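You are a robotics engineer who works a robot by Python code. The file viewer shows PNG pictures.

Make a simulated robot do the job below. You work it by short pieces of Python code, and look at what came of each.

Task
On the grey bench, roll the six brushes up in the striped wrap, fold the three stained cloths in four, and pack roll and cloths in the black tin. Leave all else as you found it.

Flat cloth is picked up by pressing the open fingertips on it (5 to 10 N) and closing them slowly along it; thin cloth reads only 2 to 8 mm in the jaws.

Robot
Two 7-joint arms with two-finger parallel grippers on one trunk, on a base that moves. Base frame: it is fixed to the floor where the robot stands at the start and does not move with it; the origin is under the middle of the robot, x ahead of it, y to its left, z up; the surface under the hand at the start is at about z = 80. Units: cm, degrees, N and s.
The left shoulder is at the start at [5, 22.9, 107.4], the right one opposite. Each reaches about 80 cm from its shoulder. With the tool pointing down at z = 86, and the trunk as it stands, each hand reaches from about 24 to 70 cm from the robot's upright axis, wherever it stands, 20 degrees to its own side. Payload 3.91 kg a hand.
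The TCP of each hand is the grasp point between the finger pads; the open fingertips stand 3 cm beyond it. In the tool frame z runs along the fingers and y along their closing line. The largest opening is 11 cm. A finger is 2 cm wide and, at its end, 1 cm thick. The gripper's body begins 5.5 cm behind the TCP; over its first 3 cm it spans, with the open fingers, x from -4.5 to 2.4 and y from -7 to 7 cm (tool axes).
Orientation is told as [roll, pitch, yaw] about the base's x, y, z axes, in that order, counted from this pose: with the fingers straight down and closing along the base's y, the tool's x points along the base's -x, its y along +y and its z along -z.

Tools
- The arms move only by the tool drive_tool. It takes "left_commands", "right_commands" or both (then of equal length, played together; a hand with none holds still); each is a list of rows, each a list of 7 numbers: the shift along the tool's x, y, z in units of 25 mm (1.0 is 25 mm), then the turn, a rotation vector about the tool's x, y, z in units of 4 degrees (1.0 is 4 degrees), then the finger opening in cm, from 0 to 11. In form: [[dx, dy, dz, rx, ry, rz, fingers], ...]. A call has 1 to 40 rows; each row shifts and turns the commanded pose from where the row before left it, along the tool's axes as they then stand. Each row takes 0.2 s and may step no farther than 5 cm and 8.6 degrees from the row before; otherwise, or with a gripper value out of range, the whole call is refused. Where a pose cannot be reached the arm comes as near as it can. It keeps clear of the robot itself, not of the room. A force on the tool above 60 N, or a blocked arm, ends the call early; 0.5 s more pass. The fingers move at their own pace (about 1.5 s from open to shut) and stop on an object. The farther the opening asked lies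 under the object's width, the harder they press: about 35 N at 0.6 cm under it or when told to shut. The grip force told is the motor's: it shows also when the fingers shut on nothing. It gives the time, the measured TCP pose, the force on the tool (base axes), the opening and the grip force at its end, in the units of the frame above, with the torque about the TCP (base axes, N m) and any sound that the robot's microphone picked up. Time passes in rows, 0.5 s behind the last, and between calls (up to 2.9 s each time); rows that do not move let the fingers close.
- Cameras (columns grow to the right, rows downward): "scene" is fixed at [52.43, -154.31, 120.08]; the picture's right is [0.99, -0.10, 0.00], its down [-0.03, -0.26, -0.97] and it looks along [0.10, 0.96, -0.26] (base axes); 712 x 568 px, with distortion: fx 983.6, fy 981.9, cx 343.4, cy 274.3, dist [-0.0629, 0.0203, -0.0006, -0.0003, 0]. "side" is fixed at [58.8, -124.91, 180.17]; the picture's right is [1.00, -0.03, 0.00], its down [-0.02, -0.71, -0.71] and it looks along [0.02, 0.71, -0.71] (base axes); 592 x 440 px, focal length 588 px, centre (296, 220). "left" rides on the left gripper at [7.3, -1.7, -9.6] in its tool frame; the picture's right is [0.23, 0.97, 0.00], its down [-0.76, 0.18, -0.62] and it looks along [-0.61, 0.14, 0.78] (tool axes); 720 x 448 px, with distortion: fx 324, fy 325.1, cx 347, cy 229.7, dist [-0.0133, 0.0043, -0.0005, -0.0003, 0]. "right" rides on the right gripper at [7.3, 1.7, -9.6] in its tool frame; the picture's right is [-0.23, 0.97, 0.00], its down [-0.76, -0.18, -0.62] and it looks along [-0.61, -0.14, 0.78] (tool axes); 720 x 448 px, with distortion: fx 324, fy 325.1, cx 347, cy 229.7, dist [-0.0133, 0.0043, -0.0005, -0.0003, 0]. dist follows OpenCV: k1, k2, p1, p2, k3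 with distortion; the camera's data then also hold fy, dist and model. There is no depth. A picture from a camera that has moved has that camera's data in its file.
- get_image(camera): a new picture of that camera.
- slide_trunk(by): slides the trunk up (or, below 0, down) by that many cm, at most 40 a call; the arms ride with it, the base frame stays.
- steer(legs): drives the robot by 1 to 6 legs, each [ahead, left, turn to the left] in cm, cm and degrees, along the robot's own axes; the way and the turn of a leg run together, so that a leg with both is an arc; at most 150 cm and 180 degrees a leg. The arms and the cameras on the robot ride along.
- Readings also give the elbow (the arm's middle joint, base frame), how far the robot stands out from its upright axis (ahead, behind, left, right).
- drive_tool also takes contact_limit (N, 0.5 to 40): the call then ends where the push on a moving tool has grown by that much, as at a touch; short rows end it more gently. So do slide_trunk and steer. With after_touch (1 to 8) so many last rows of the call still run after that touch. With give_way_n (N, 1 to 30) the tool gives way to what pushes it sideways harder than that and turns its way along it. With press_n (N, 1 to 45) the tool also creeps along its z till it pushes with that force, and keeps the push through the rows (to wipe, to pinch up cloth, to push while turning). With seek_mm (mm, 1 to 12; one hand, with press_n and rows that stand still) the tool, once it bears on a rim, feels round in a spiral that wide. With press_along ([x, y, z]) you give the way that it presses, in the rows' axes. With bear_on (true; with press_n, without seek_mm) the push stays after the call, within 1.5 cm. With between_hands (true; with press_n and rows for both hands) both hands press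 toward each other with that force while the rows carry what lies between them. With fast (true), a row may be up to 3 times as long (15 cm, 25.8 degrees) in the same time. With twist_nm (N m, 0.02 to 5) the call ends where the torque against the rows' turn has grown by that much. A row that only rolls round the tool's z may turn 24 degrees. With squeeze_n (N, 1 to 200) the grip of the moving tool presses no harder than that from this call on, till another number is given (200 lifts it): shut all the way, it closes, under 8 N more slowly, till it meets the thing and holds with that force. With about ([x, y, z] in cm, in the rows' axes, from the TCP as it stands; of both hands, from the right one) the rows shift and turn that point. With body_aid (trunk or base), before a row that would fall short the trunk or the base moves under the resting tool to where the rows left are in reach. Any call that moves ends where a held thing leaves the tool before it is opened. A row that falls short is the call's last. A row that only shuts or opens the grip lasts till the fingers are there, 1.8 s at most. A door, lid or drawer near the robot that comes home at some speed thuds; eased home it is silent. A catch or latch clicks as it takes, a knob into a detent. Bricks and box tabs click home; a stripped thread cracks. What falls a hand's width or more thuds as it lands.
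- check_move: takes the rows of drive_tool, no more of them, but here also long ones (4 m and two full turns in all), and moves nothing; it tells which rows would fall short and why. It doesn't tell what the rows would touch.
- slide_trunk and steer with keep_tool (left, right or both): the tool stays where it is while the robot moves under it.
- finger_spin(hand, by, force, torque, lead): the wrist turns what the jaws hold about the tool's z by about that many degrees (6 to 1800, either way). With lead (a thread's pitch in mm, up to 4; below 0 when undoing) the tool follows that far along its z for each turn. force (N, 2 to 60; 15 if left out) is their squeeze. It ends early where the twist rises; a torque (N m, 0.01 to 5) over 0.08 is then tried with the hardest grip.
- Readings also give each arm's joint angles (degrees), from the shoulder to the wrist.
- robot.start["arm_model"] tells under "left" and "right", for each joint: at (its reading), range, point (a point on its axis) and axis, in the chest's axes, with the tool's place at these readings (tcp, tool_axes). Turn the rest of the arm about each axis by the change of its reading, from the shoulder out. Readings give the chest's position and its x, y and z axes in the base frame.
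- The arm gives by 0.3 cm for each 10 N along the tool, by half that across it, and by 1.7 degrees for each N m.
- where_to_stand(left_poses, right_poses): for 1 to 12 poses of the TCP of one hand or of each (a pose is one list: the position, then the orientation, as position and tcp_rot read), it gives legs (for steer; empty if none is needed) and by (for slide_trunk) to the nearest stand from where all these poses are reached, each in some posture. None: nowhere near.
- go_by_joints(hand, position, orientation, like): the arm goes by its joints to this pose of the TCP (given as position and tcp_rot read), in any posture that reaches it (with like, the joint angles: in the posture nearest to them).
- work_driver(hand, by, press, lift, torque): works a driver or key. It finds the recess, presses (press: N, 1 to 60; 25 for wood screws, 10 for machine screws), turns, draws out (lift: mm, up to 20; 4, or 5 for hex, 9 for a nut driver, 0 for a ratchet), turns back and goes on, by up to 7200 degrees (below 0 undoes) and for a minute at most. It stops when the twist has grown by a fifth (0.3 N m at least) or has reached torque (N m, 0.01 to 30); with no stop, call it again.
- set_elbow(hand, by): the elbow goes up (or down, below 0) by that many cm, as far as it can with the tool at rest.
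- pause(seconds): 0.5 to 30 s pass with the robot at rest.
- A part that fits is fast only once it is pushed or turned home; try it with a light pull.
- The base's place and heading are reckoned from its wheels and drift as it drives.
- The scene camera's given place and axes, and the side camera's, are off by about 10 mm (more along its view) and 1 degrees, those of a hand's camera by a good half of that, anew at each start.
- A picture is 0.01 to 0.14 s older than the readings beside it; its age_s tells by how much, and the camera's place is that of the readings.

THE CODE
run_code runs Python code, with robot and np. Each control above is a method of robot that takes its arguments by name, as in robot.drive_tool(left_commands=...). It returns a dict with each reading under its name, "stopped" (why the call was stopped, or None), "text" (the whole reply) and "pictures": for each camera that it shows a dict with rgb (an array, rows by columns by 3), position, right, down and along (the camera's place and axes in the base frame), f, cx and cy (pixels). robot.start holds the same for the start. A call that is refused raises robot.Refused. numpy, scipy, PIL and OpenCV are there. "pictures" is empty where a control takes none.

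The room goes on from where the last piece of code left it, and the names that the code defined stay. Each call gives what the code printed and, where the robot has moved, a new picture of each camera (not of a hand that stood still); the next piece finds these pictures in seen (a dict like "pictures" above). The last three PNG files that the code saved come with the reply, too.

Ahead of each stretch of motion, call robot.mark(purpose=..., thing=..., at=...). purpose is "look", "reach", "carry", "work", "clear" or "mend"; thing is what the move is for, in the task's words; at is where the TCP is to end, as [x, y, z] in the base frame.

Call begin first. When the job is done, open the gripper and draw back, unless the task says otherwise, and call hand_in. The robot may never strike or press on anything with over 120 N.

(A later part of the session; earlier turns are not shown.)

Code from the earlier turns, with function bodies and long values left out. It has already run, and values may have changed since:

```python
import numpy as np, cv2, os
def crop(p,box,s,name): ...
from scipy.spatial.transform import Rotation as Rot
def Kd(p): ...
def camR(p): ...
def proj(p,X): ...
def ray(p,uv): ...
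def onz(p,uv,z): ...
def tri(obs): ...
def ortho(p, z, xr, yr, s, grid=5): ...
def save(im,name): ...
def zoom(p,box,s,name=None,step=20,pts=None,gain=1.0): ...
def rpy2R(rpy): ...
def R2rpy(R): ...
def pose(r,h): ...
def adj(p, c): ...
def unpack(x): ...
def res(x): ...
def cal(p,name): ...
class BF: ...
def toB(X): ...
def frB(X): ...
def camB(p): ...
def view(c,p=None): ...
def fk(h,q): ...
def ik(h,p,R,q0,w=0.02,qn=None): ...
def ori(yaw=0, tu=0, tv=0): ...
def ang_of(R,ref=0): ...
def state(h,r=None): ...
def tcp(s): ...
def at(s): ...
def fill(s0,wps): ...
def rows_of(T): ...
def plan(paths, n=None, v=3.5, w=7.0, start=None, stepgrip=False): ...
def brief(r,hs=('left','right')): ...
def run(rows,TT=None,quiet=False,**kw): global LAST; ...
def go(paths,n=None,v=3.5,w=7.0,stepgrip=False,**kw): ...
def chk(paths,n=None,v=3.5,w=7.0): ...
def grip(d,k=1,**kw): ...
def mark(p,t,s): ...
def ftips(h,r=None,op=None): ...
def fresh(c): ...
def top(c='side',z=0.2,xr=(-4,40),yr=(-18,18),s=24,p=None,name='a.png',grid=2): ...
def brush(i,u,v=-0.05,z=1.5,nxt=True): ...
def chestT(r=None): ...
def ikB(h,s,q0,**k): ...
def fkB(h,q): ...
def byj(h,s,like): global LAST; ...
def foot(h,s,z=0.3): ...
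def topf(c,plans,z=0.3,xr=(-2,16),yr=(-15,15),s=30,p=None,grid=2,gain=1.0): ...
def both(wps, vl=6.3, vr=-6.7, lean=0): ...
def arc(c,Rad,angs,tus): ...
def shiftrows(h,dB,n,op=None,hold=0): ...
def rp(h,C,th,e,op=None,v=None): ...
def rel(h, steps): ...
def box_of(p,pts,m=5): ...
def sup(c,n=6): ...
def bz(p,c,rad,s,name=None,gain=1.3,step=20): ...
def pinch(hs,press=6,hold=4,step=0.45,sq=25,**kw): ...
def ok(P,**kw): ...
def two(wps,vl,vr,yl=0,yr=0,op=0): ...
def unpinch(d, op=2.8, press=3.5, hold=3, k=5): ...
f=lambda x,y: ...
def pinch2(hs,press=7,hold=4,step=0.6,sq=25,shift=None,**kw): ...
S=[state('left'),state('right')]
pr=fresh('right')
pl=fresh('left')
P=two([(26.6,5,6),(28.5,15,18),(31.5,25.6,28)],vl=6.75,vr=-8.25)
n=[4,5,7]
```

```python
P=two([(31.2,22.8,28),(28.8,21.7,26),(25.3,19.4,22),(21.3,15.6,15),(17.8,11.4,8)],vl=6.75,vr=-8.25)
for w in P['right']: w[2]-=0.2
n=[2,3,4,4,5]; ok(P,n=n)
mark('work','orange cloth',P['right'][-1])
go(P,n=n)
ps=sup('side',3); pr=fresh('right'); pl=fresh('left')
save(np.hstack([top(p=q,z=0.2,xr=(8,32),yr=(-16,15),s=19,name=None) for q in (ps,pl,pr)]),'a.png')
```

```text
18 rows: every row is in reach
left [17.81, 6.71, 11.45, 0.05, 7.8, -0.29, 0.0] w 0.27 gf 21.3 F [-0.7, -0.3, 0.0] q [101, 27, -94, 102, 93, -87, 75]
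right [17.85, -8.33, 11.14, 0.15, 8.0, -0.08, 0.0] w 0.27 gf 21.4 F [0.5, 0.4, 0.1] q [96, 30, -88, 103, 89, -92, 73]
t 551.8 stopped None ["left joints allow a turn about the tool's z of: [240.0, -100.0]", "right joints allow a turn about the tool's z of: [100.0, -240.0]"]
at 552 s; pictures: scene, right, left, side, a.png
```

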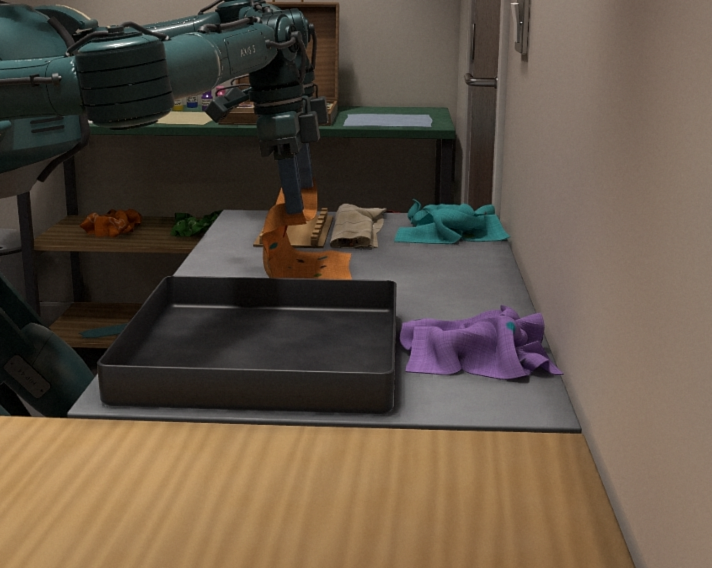

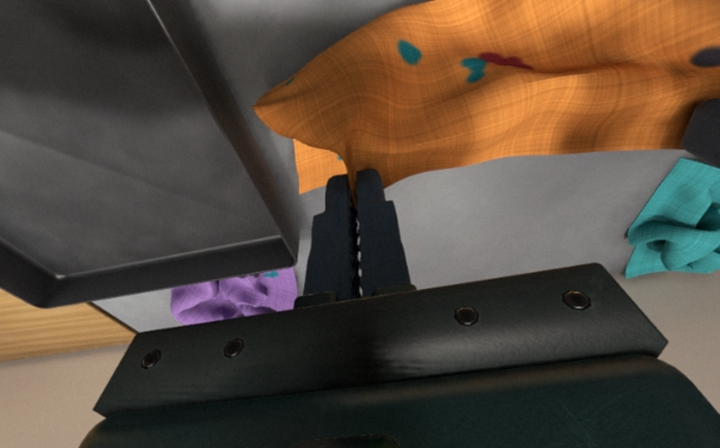

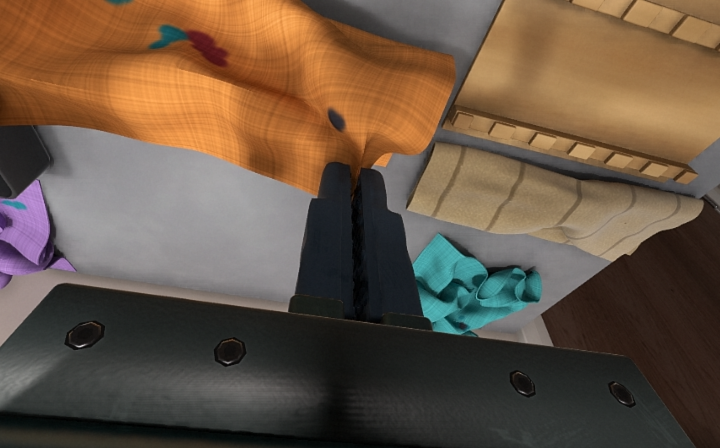

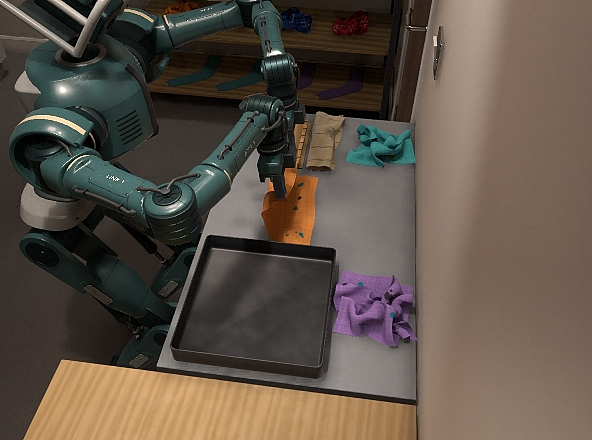

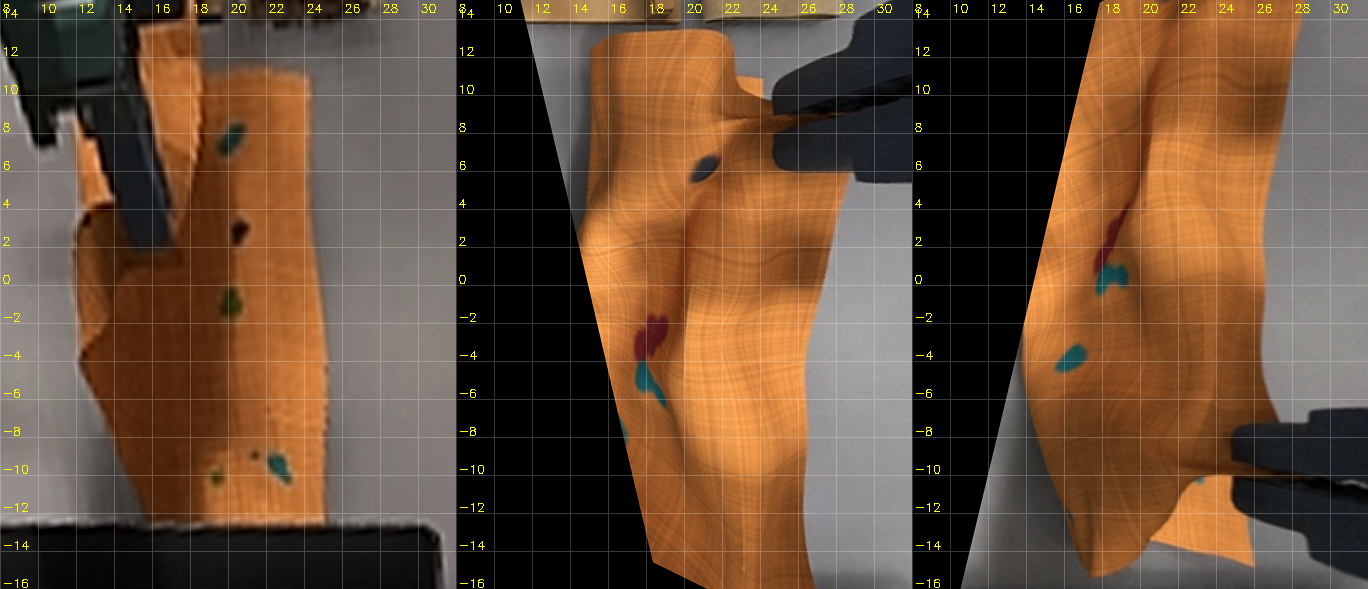

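```python
P={'left':[[17.7,6.55,8.3,0,3,0,0],[19.5,6.35,5,0,-4,0,0],[21.6,6.2,2.5,0,0,0,0],[21.6,6.2,1.5,0,0,0,0]],
   'right':[[17.9,-8.45,8.1,0,3,0,0],[20,-8.65,4.8,0,-4,0,0],[22.3,-8.8,2.3,0,0,0,0],[22.3,-8.8,1.3,0,0,0,0]]}
n=[4,3,3,2]; ok(P,n=n)
mark('work','orange cloth',P['right'][-1])
go(P,n=n)
ps=sup('side',3); pr=fresh('right'); pl=fresh('left')
save(np.hstack([top(p=q,z=0.4,xr=(8,30),yr=(-16,15),s=21,name=None) for q in (ps,pl,pr)]),'a.png')
```

```text
12 rows: every row is in reach
left [21.65, 6.16, 1.71, 0.15, 0.2, -0.3, 0.0] w 0.27 gf 21.7 F [-0.5, -0.9, 3.0] q [91, 20, -98, 84, 92, -82, 64]
right [22.34, -8.81, 1.35, -0.05, -0.0, 0.0, 0.0] w 0.27 gf 21.3 F [0.1, 0.5, 0.6] q [86, 24, -92, 84, 86, -86, 60]
t 554.5 stopped None ["left joints allow a turn about the tool's z of: [230.0, -110.0]", "right joints allow a turn about the tool's z of: [110.0, -230.0]"]
at 555 s; pictures: scene, right, left, side, a.png
```

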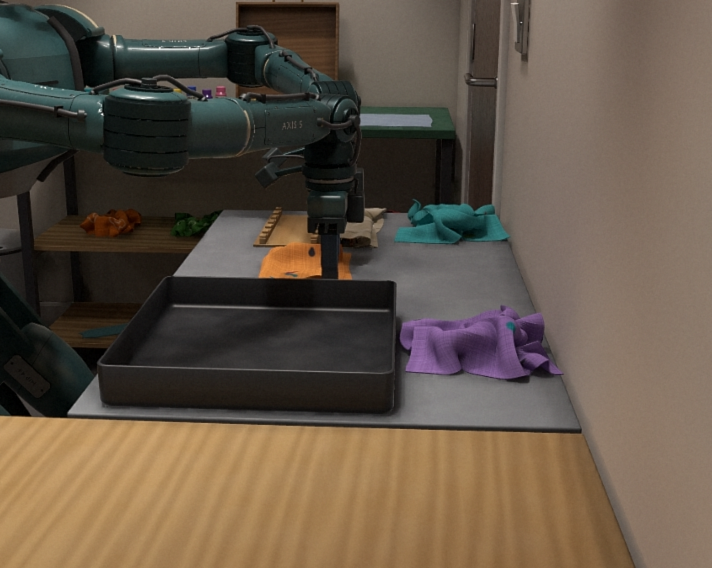

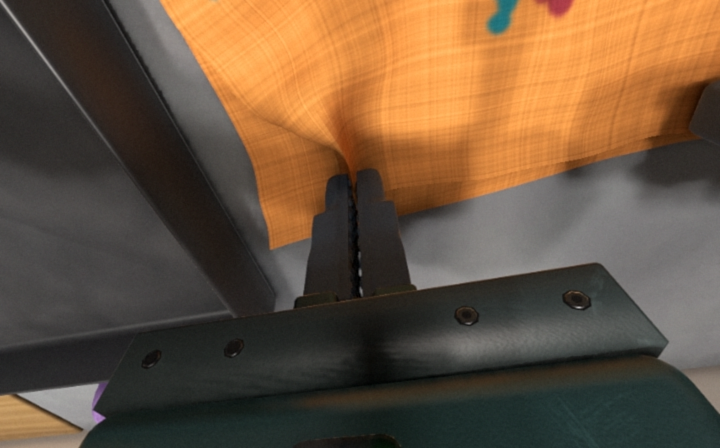

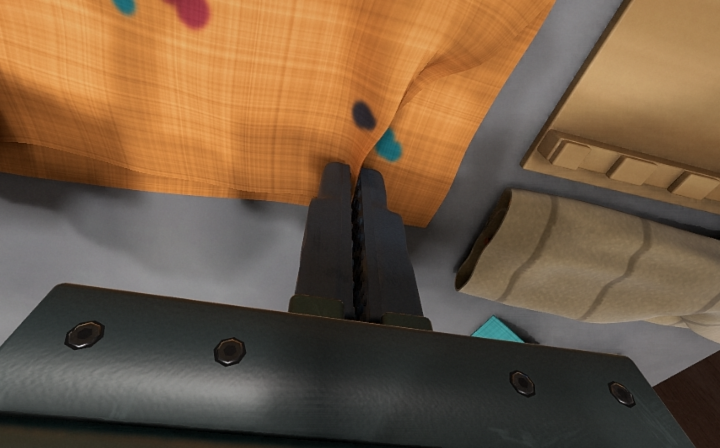

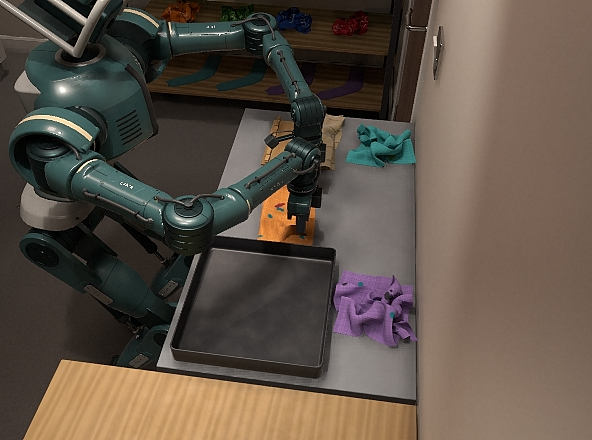

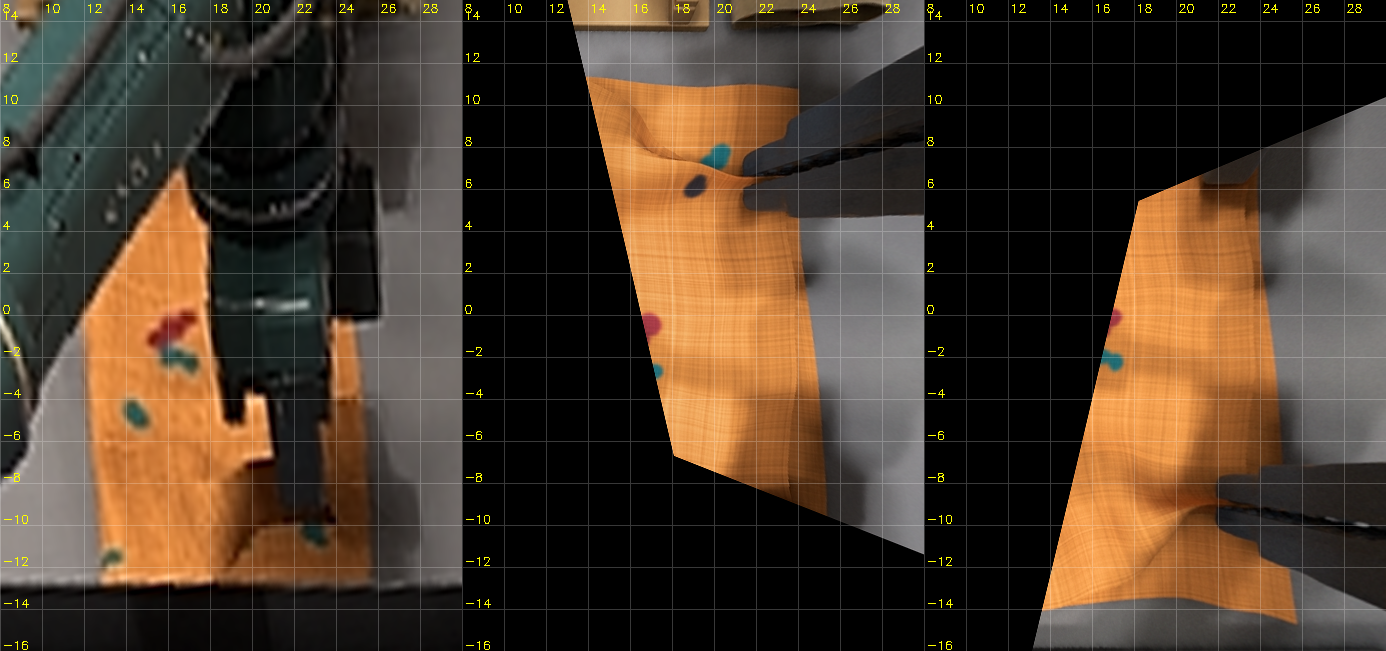

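```python
P={'left':[[21.2,6.35,2.7,0,0,0,0],[21.2,7.2,2.8,0,0,0,4],[21.2,7.9,4.5,0,0,0,5.5]],
   'right':[[21.9,-8.9,2.5,0,0,0,0],[21.9,-9.7,2.6,0,0,0,4],[21.9,-9.8,4.5,0,0,0,5.5]]}
mark('clear','orange cloth',P['right'][-1])
go(P,n=[3,4,3])
ps=sup('side',3); pr=fresh('right'); pl=fresh('left')
save(np.hstack([top(p=q,z=0.4,xr=(8,30),yr=(-16,15),s=21,name=None) for q in (ps,pl,pr)]),'a.png')
```

```text
left [21.15, 7.92, 4.35, -0.35, 0.0, 0.2, 5.5] w 5.45 gf 0.0 F [-0.8, -0.3, -0.1] q [93, 24, -97, 87, 93, -85, 63]
right [21.84, -9.78, 4.51, -0.05, 0.1, -0.1, 5.5] w 5.51 gf 0.1 F [0.2, 0.4, -0.2] q [89, 27, -91, 87, 89, -89, 61]
t 556.9 stopped None ["left joints allow a turn about the tool's z of: [230.0, -110.0]", "right joints allow a turn about the tool's z of: [110.0, -230.0]"]
at 557 s; pictures: scene, right, left, side, a.png
```

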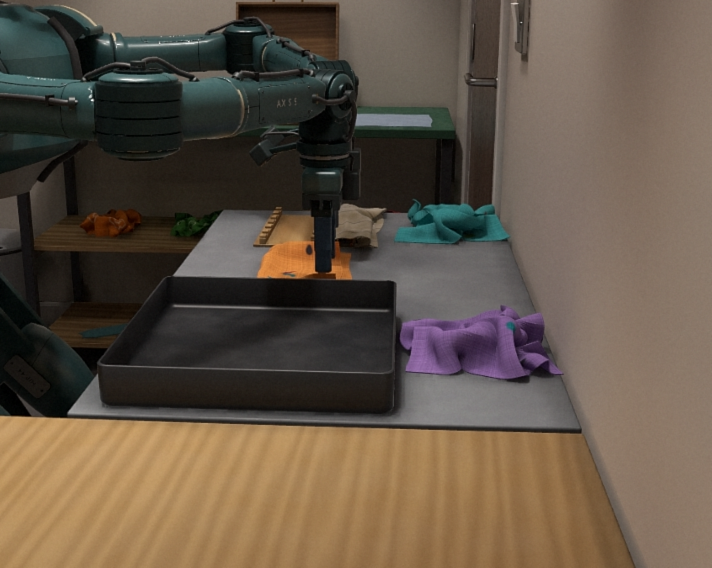

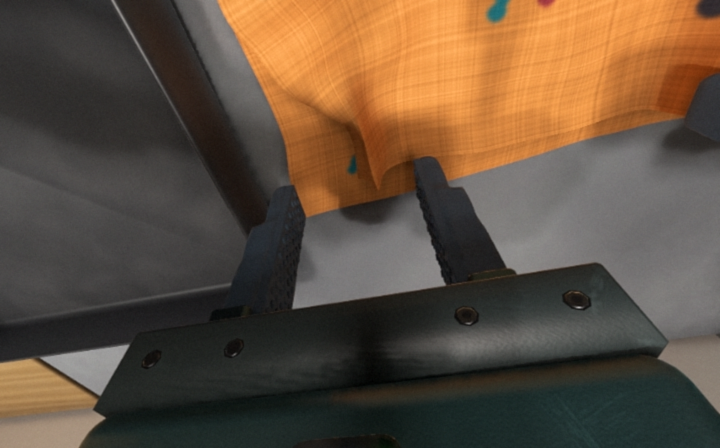

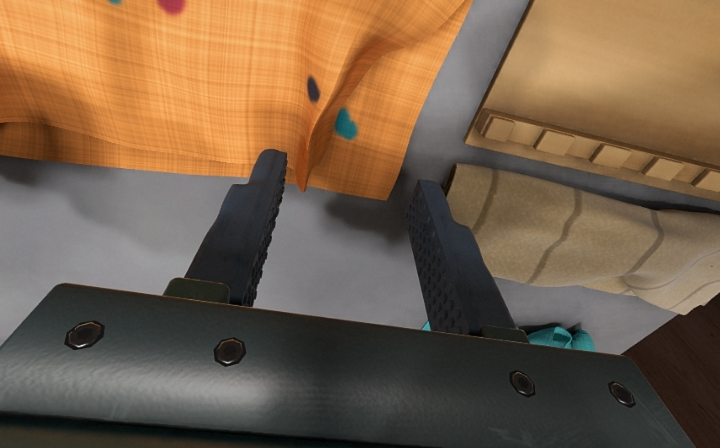

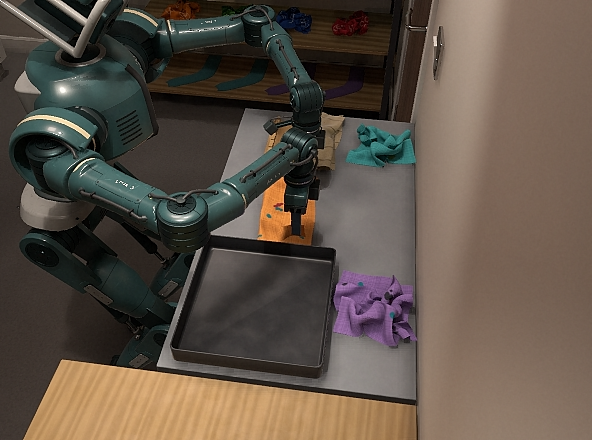

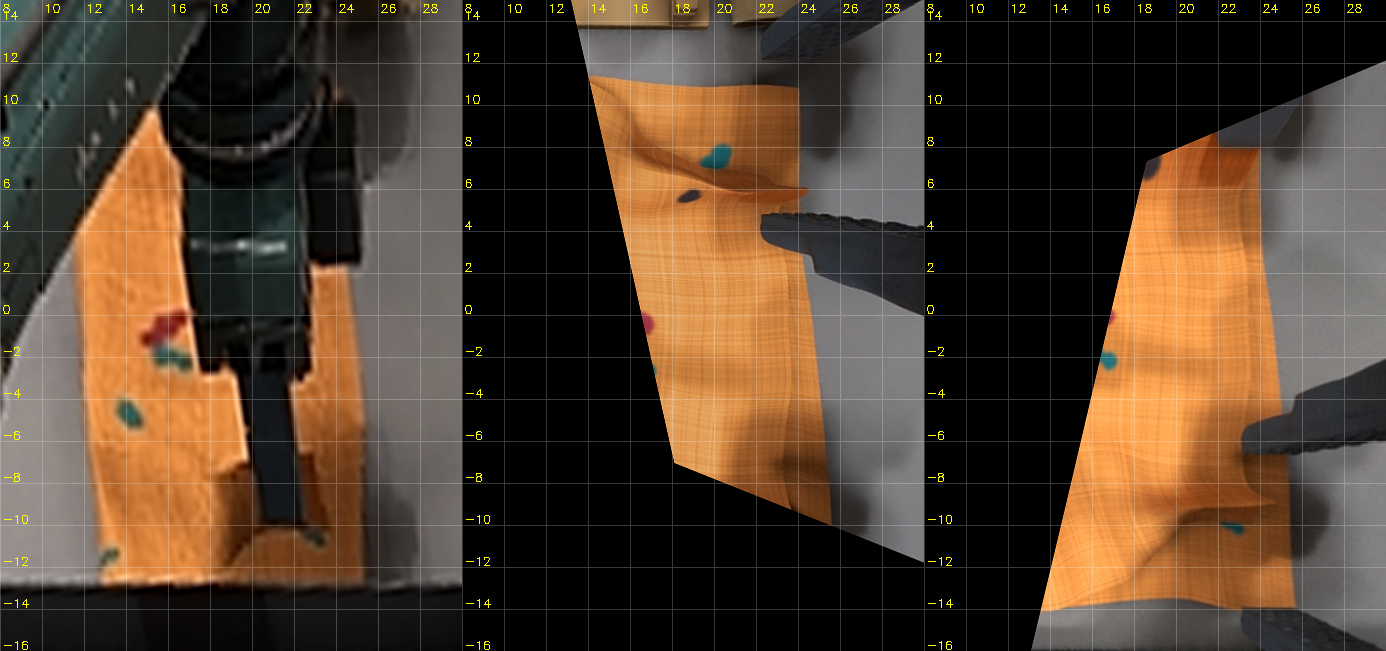

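```python
def pair(base,c,psi,tau,op=0,spread=1.0,roll=0):
    c0=np.mean([base[h][:3] for h in base],0); out={}
    Q=Rot.from_euler('y',-tau,degrees=True).as_matrix()@Rot.from_euler('x',roll,degrees=True).as_matrix()@Rot.from_euler('z',psi,degrees=True).as_matrix()
    Qp=Rot.from_euler('z',psi,degrees=True).as_matrix()
    for h in base:
        s=np.array(base[h],float); d=(s[:3]-c0)*[spread,spread,1]
        out[h]=list(np.array(c)+Qp@d)+list(ang_of(Q@ori(*s[3:6]),s[3]+psi))+[op]
    return out
def seq(L): return {h:[x[h] for x in L] for h in L[0]}
def chk2(P,n=None,v=4.5,w=8):
    # long check: one row for each leg
    rows={h:rows_of(fill(state(h),P[h])) for h in P}
    r=robot.check_move(**{h+'_commands':np.array(rows[h]).round(4).tolist() for h in rows}); print(r['text']); return r
for nm,far,near,sg,fy in (('opt1 noturn','left','right',1,0),('opt2 noturn','right','left',-1,0),('opt1 turn','left','right',1,-180),('opt2 turn','right','left',-1,180)):
    base={far:[23.4,-1.5,0.8,fy,-20,0,3.6],near:[13.7,-1.4,0.8,0,15,0,3.6]}
    pre={far:[24,(6 if far=='left' else -8),6,fy/2,-10,0,3.6],near:[14,(8 if near=='left' else -10),6,0,10,0,3.6]}
    L=[pre,base,pair(base,(18.5,-1.5,14),0,0),pair(base,(30,-4,14),45*sg,10),pair(base,(46.5,-7,13),90*sg,35),pair(base,(40,-7,7),90*sg,38),pair(base,(36,-7,1.8),90*sg,42)]
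    print(nm); chk2(seq(L))
```

```text
opt1 noturn
left hand would fall short: row 4, 5 (row 4: joint 4 at its end (1 is at the shoulder); short by 2.6 cm and 12.0 degrees; another posture of the arm reaches the last pose; with body_aid the robot looks for a place from which the rows are in reach)
opt2 noturn
every row is in reach
opt1 turn
left hand would fall short: row 4 (row 4: the arm is stretched; short by 2.6 cm and 12.0 degrees; another posture of the arm reaches the last pose; with body_aid the robot looks for a place from which the rows are in reach)
opt2 turn
every row is in reach
at 557 s; pictures: scene, side
```

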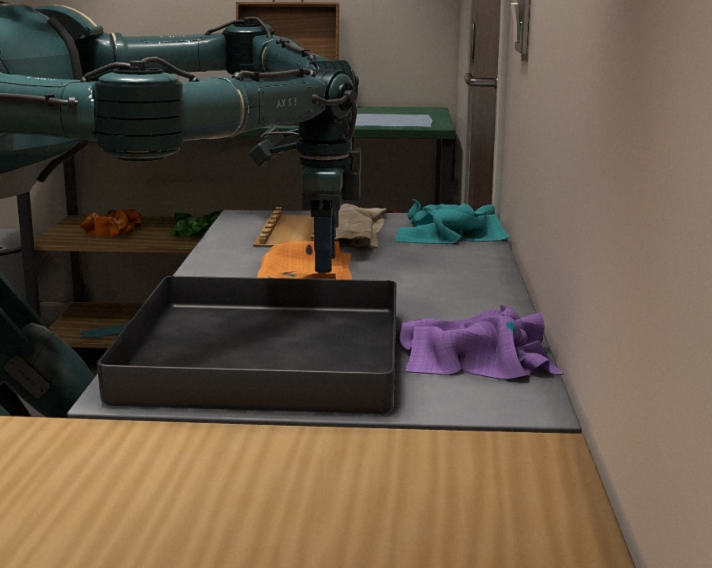

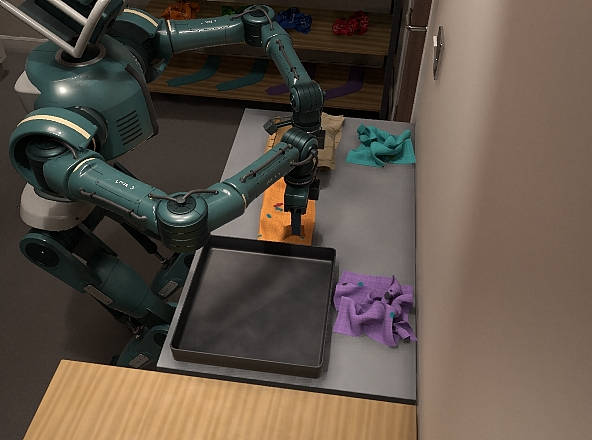

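```python
for tf,tn in ((-20,15),(-15,10),(-10,8),(-5,5),(0,0)):
    base={'right':[23.4,-1.5,0.8,0,tf,0,3.6],'left':[13.7,-1.4,0.8,0,tn,0,3.6]}
    pre={'right':[24,-8,6,0,-10,0,3.6],'left':[14,8,6,0,10,0,3.6]}
    print(tf,tn); chk(seq([pre,base]))
```

```text
-20 15
9 rows: every row is in reach
-15 10
9 rows: every row is in reach
-10 8
9 rows: every row is in reach
-5 5
9 rows: every row is in reach
0 0
9 rows: left hand would fall short: row 9 (row 9: the arm would meet the other arm; short by 1.5 cm and 1.0 degrees; another posture of the arm reaches the last pose; with body_aid the robot looks for a place from which the rows are in reach)
at 557 s; pictures: scene, side
```

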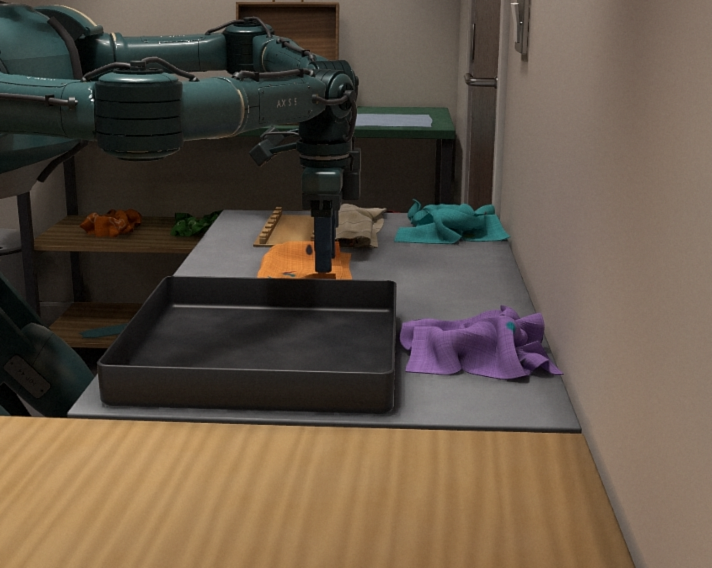

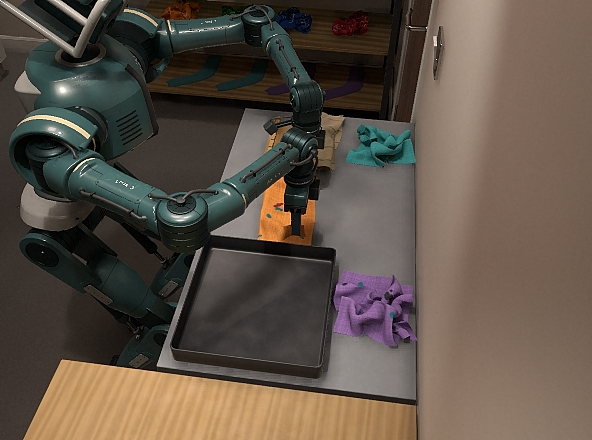

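```python
P={'right':[[23.2,-6.5,5.0,0,-9,0,4.5],[23.6,-1.9,4.0,0,-17,0,3.6],[23.6,-1.5,2.4,0,-17,0,3.6]],'left':[[16,5.5,5.2,0,7,0,4.5],[13.3,-0.8,4.6,0,12,0,3.6],[13.2,-1.4,3.6,0,12,0,3.6]]}
n=[4,4,2]; ok(P,n=n)
mark('reach','orange cloth',P['right'][-1])
go(P,n=n)
ps=sup('side',3); pr=sup('right',2); pl=sup('left',2); S=[state('left'),state('right')]
S[0][2]=0.4;S[1][2]=0.4
save(np.hstack([topf('side',S,0.4,(8,28),(-16,13),22,p=ps),topf('left',S,0.8,(8,28),(-16,13),22,p=pl),topf('right',S,0.3,(8,28),(-16,13),22,p=pr)]),'a.png')
```

```text
10 rows: every row is in reach
right [23.59, -1.51, 2.35, 0.05, -17.0, -0.01, 3.6] w 3.62 gf 0.1 F [-0.0, 0.3, 0.1] q [85, 2, -89, 47, 98, -99, 47]
left [13.26, -1.44, 3.58, 0.24, 12.1, 0.45, 3.6] w 3.54 gf 0.1 F [-0.5, -0.4, 0.0] q [95, 13, -100, 105, 80, -81, 94]
t 559.5 stopped None ["left joints allow a turn about the tool's z of: [260.0, -80.0]", "right joints allow a turn about the tool's z of: [130.0, -210.0]"]
at 560 s; pictures: scene, right, left, side, a.png
```

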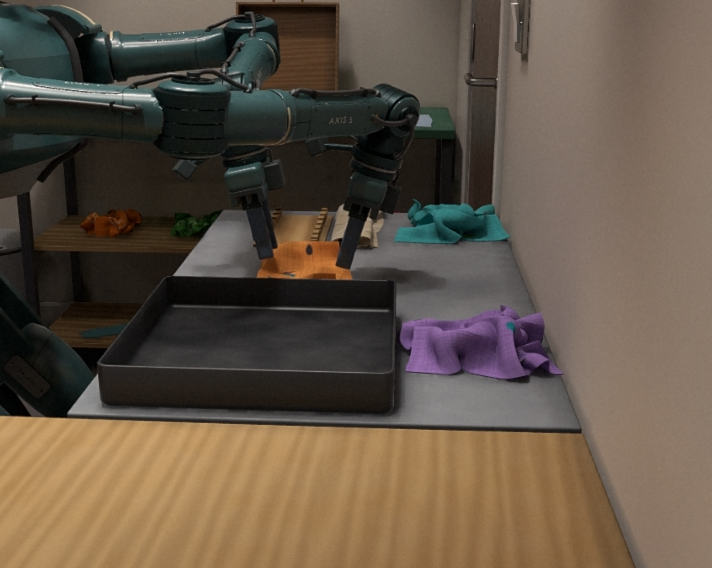

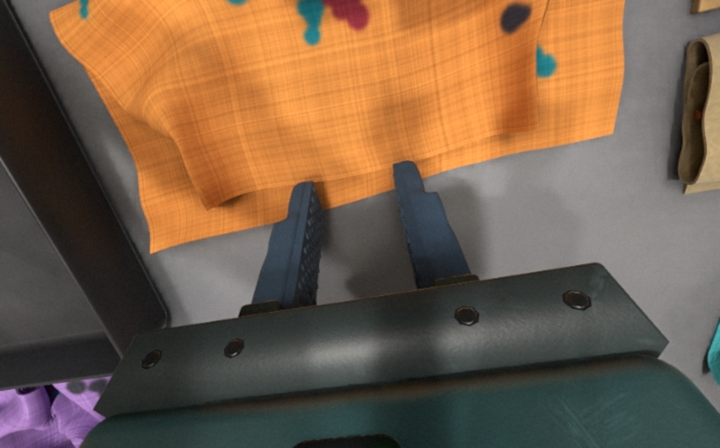

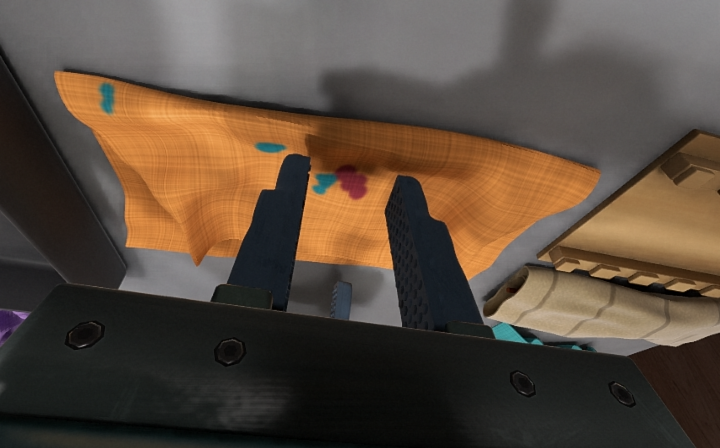

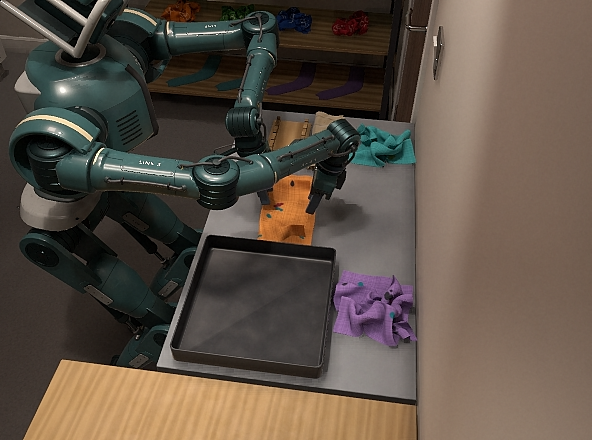

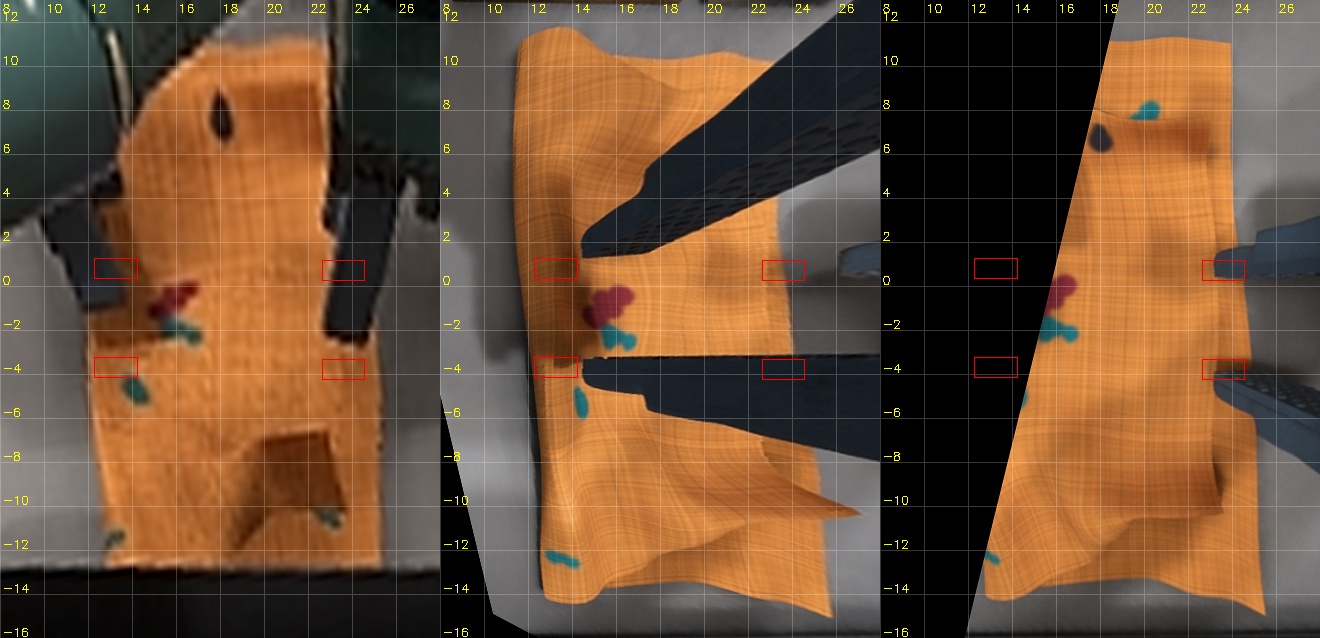

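```python
def yawed(u,v,z,psi,tu,op,yaw0=0):
    Q=Rot.from_euler('z',psi,degrees=True).as_matrix()@ori(yaw0,tu,0)
    return [u,v,z]+list(ang_of(Q,yaw0+psi))+[op]
P={'right':[yawed(23.3,-1.55,0.62,5,-17,3.6)],'left':[yawed(13.35,-1.45,0.85,3,12,3.6)]}
mark('reach','orange cloth',P['right'][-1])
go(P,n=[5])
r=pinch2(['left','right'],press=7,hold=4,step=0.45)
pr=fresh('right'); pl=fresh('left')
save(bz(sup('side',3),np.array([18,-1,1.]),14,800),'a.png')
```

```text
right [23.29, -1.5, 0.6, 4.74, -16.85, -1.34, 3.6] w 3.62 gf 0.0 F [0.0, 0.3, 0.0] q [84, 1, -90, 47, 96, -98, 42]
left [13.34, -1.44, 0.87, 2.59, 11.79, 0.54, 3.6] w 3.54 gf 0.0 F [-0.9, -0.3, 0.0] q [92, 12, -102, 104, 78, -79, 96]
t 561.0 stopped None ["left joints allow a turn about the tool's z of: [270.0, -80.0]", "right joints allow a turn about the tool's z of: [130.0, -210.0]"]
left [13.57, -1.56, 0.64, 2.88, 12.22, -0.08, 0.0] w 0.24 gf 19.6 F [1.5, -1.3, 7.1] q [92, 13, -102, 104, 76, -79, 96]
right [23.03, -1.44, 0.4, 4.93, -16.84, -1.4, 0.0] w 0.24 gf 21.7 F [-2.4, 0.9, 7.7] q [83, 1, -90, 48, 96, -98, 42]
t 564.6 stopped None ["left joints allow a turn about the tool's z of: [270.0, -80.0]", "right joints allow a turn about the tool's z of: [130.0, -210.0]"]
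at 565 s; pictures: scene, right, left, side, a.png
```

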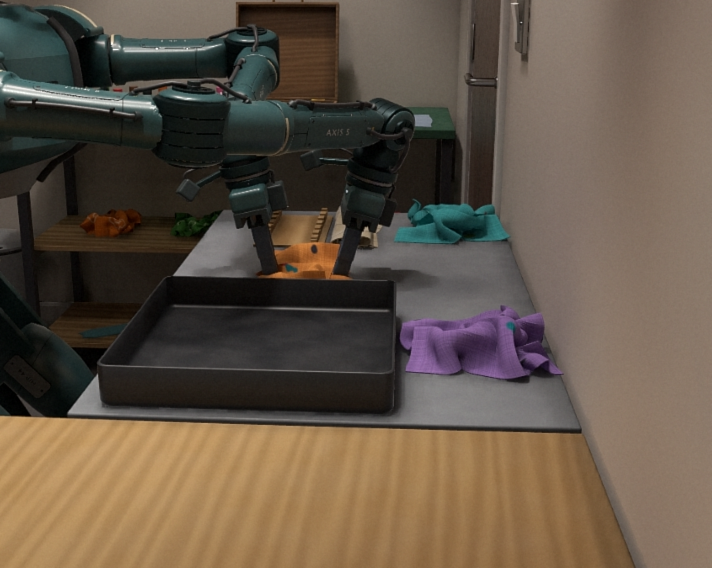

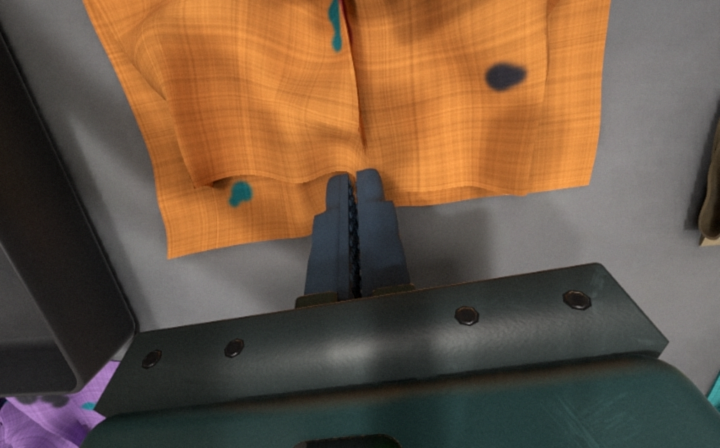

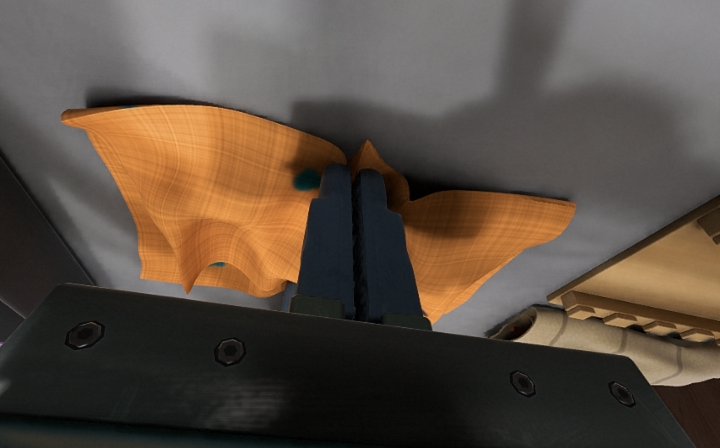

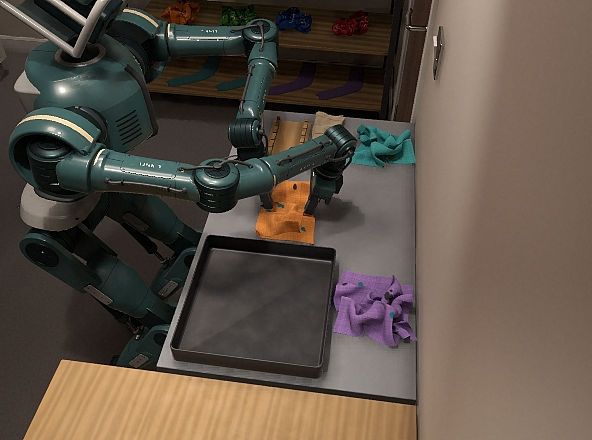

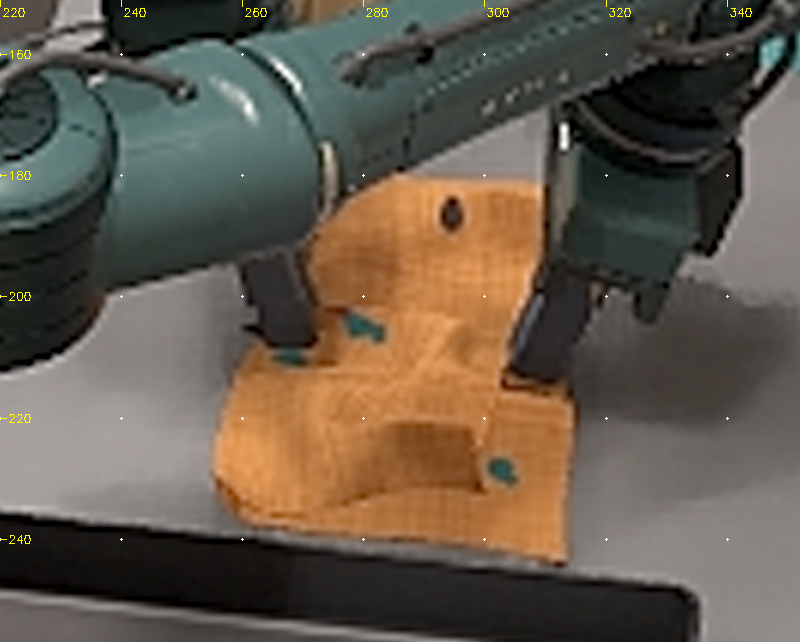

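```python
base={h:list(state(h)) for h in ('left','right')}
base['left'][2]=0.6; base['right'][2]=0.45
c0=np.mean([base[h][:3] for h in base],0)
L=[pair(base,c0+[0,0,3],0,0,spread=1.04),pair(base,c0+[0.3,0,8],0,0,spread=1.06),pair(base,c0+[1.5,0,13],-4,0,spread=1.06)]
P=seq(L); n=[4,4,5]; ok(P,n=n)
mark('work','orange cloth',P['right'][-1])
go(P,n=n)
save(bz(sup('side',3),np.array([20,-1,7.]),12,700),'a.png')
save(bz(sup('scene',3),np.array([20,-1,7.]),12,700),'b.png')
```

```text
13 rows: every row is in reach
left [14.88, -1.2, 13.25, -1.03, 12.09, -0.72, 0.0] w 0.22 gf 19.7 F [1.3, -0.7, -0.3] q [103, 15, -91, 101, 91, -89, 86]
right [24.93, -1.93, 13.11, 1.19, -17.1, -0.27, 0.0] w 0.24 gf 21.3 F [-2.1, 0.6, -0.2] q [94, -2, -83, 39, 99, -111, 42]
t 567.5 stopped None ["left joints allow a turn about the tool's z of: [250.0, -80.0]", "right joints allow a turn about the tool's z of: [130.0, -210.0]"]
at 569 s; pictures: scene, right, left, side, a.png, b.png
```

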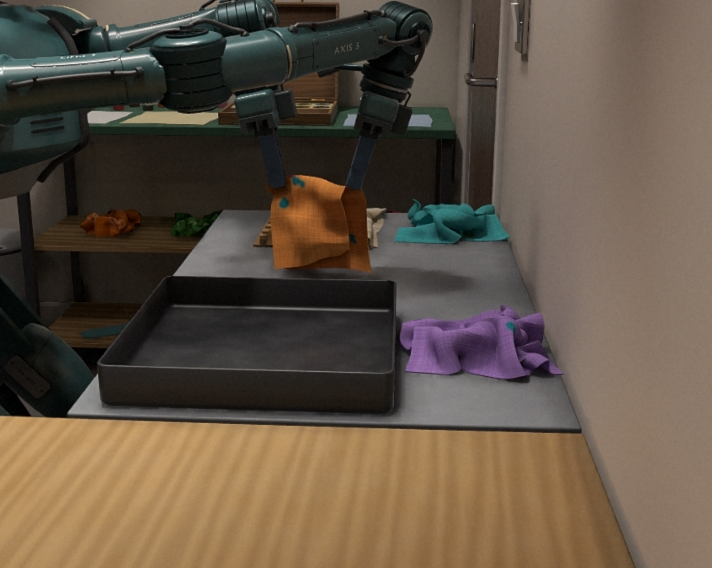

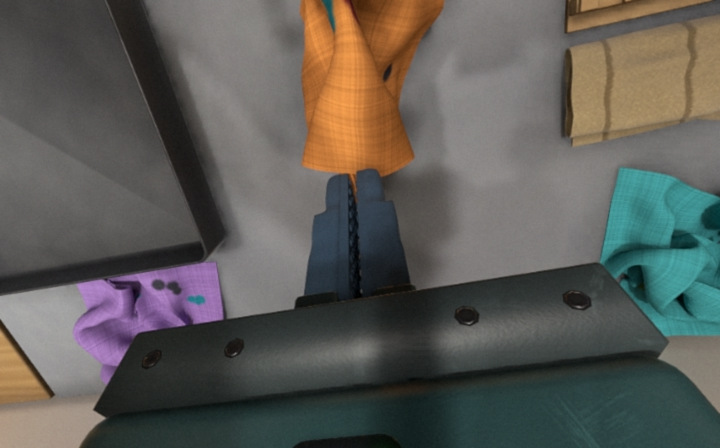

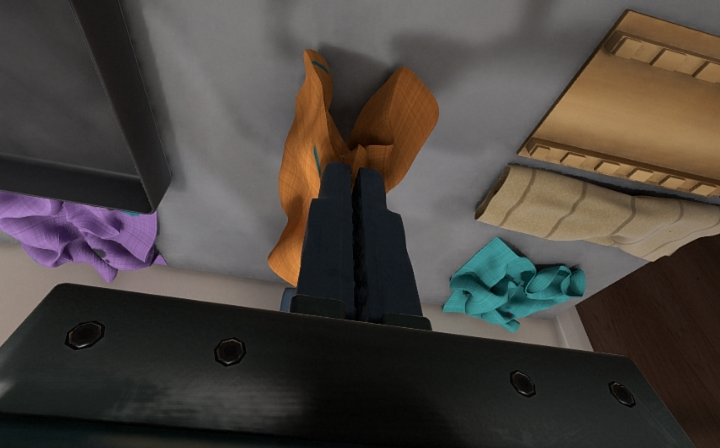

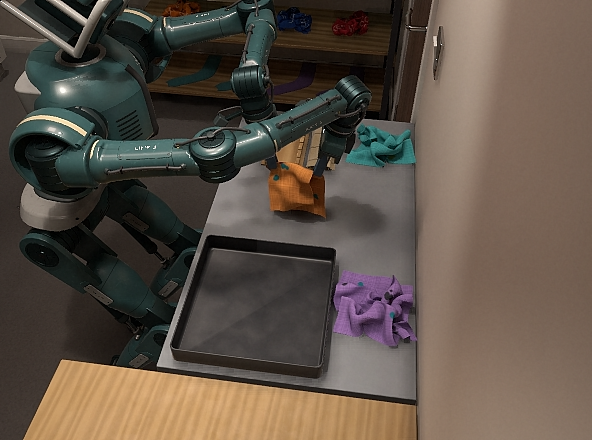

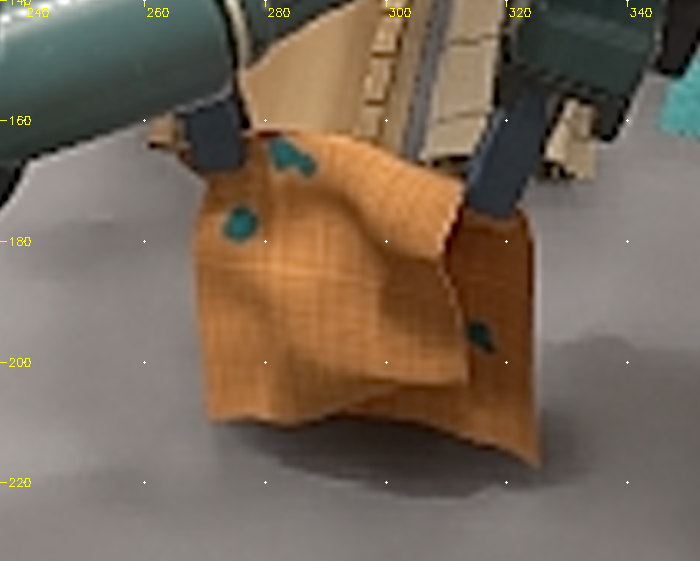

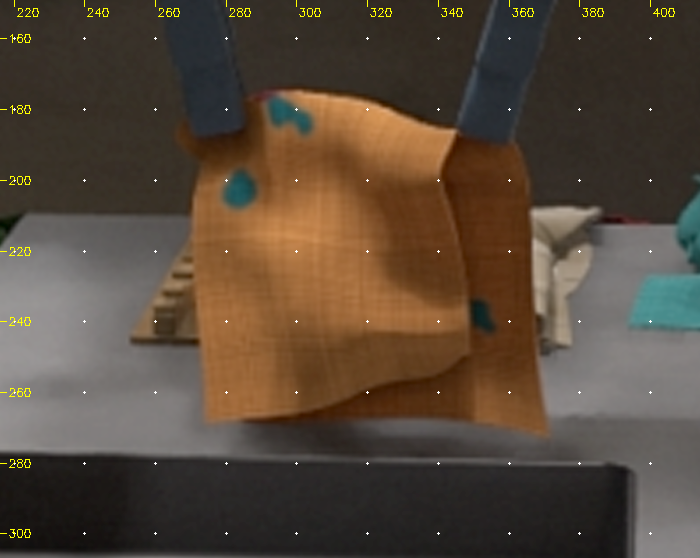

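```python
L=[pair(base,(25,-3.5,14),-35,8,spread=1.03),pair(base,(35,-6,14),-72,24,spread=1.03),pair(base,(43.5,-7,13.2),-93,35,spread=1.03)]
P=seq(L); n=[6,6,7]; ok(P,n=n)
mark('carry','orange cloth',P['right'][-1])
go(P,n=n)
save(bz(sup('side',3),np.array([42,-7,7.]),12,700),'a.png')
save(bz(sup('scene',3),np.array([42,-7,7.]),12,700),'b.png')
```

```text
19 rows: every row is in reach
left [43.66, -2.18, 13.1, -90.34, 34.15, -12.11, 0.0] w 0.22 gf 19.2 F [-0.7, -2.4, -0.2] q [93, -1, -91, 41, 79, -59, -49]
right [43.26, -11.83, 13.1, -87.88, 34.45, 16.62, 0.0] w 0.22 gf 21.0 F [-0.0, 2.5, -0.6] q [89, 24, -82, 60, 80, -58, 120]
t 573.4 stopped None ["left joints allow a turn about the tool's z of: [120.0, -220.0]", "right joints allow a turn about the tool's z of: [50.0, -290.0]"]
at 574 s; pictures: scene, right, left, side, a.png, b.png
```

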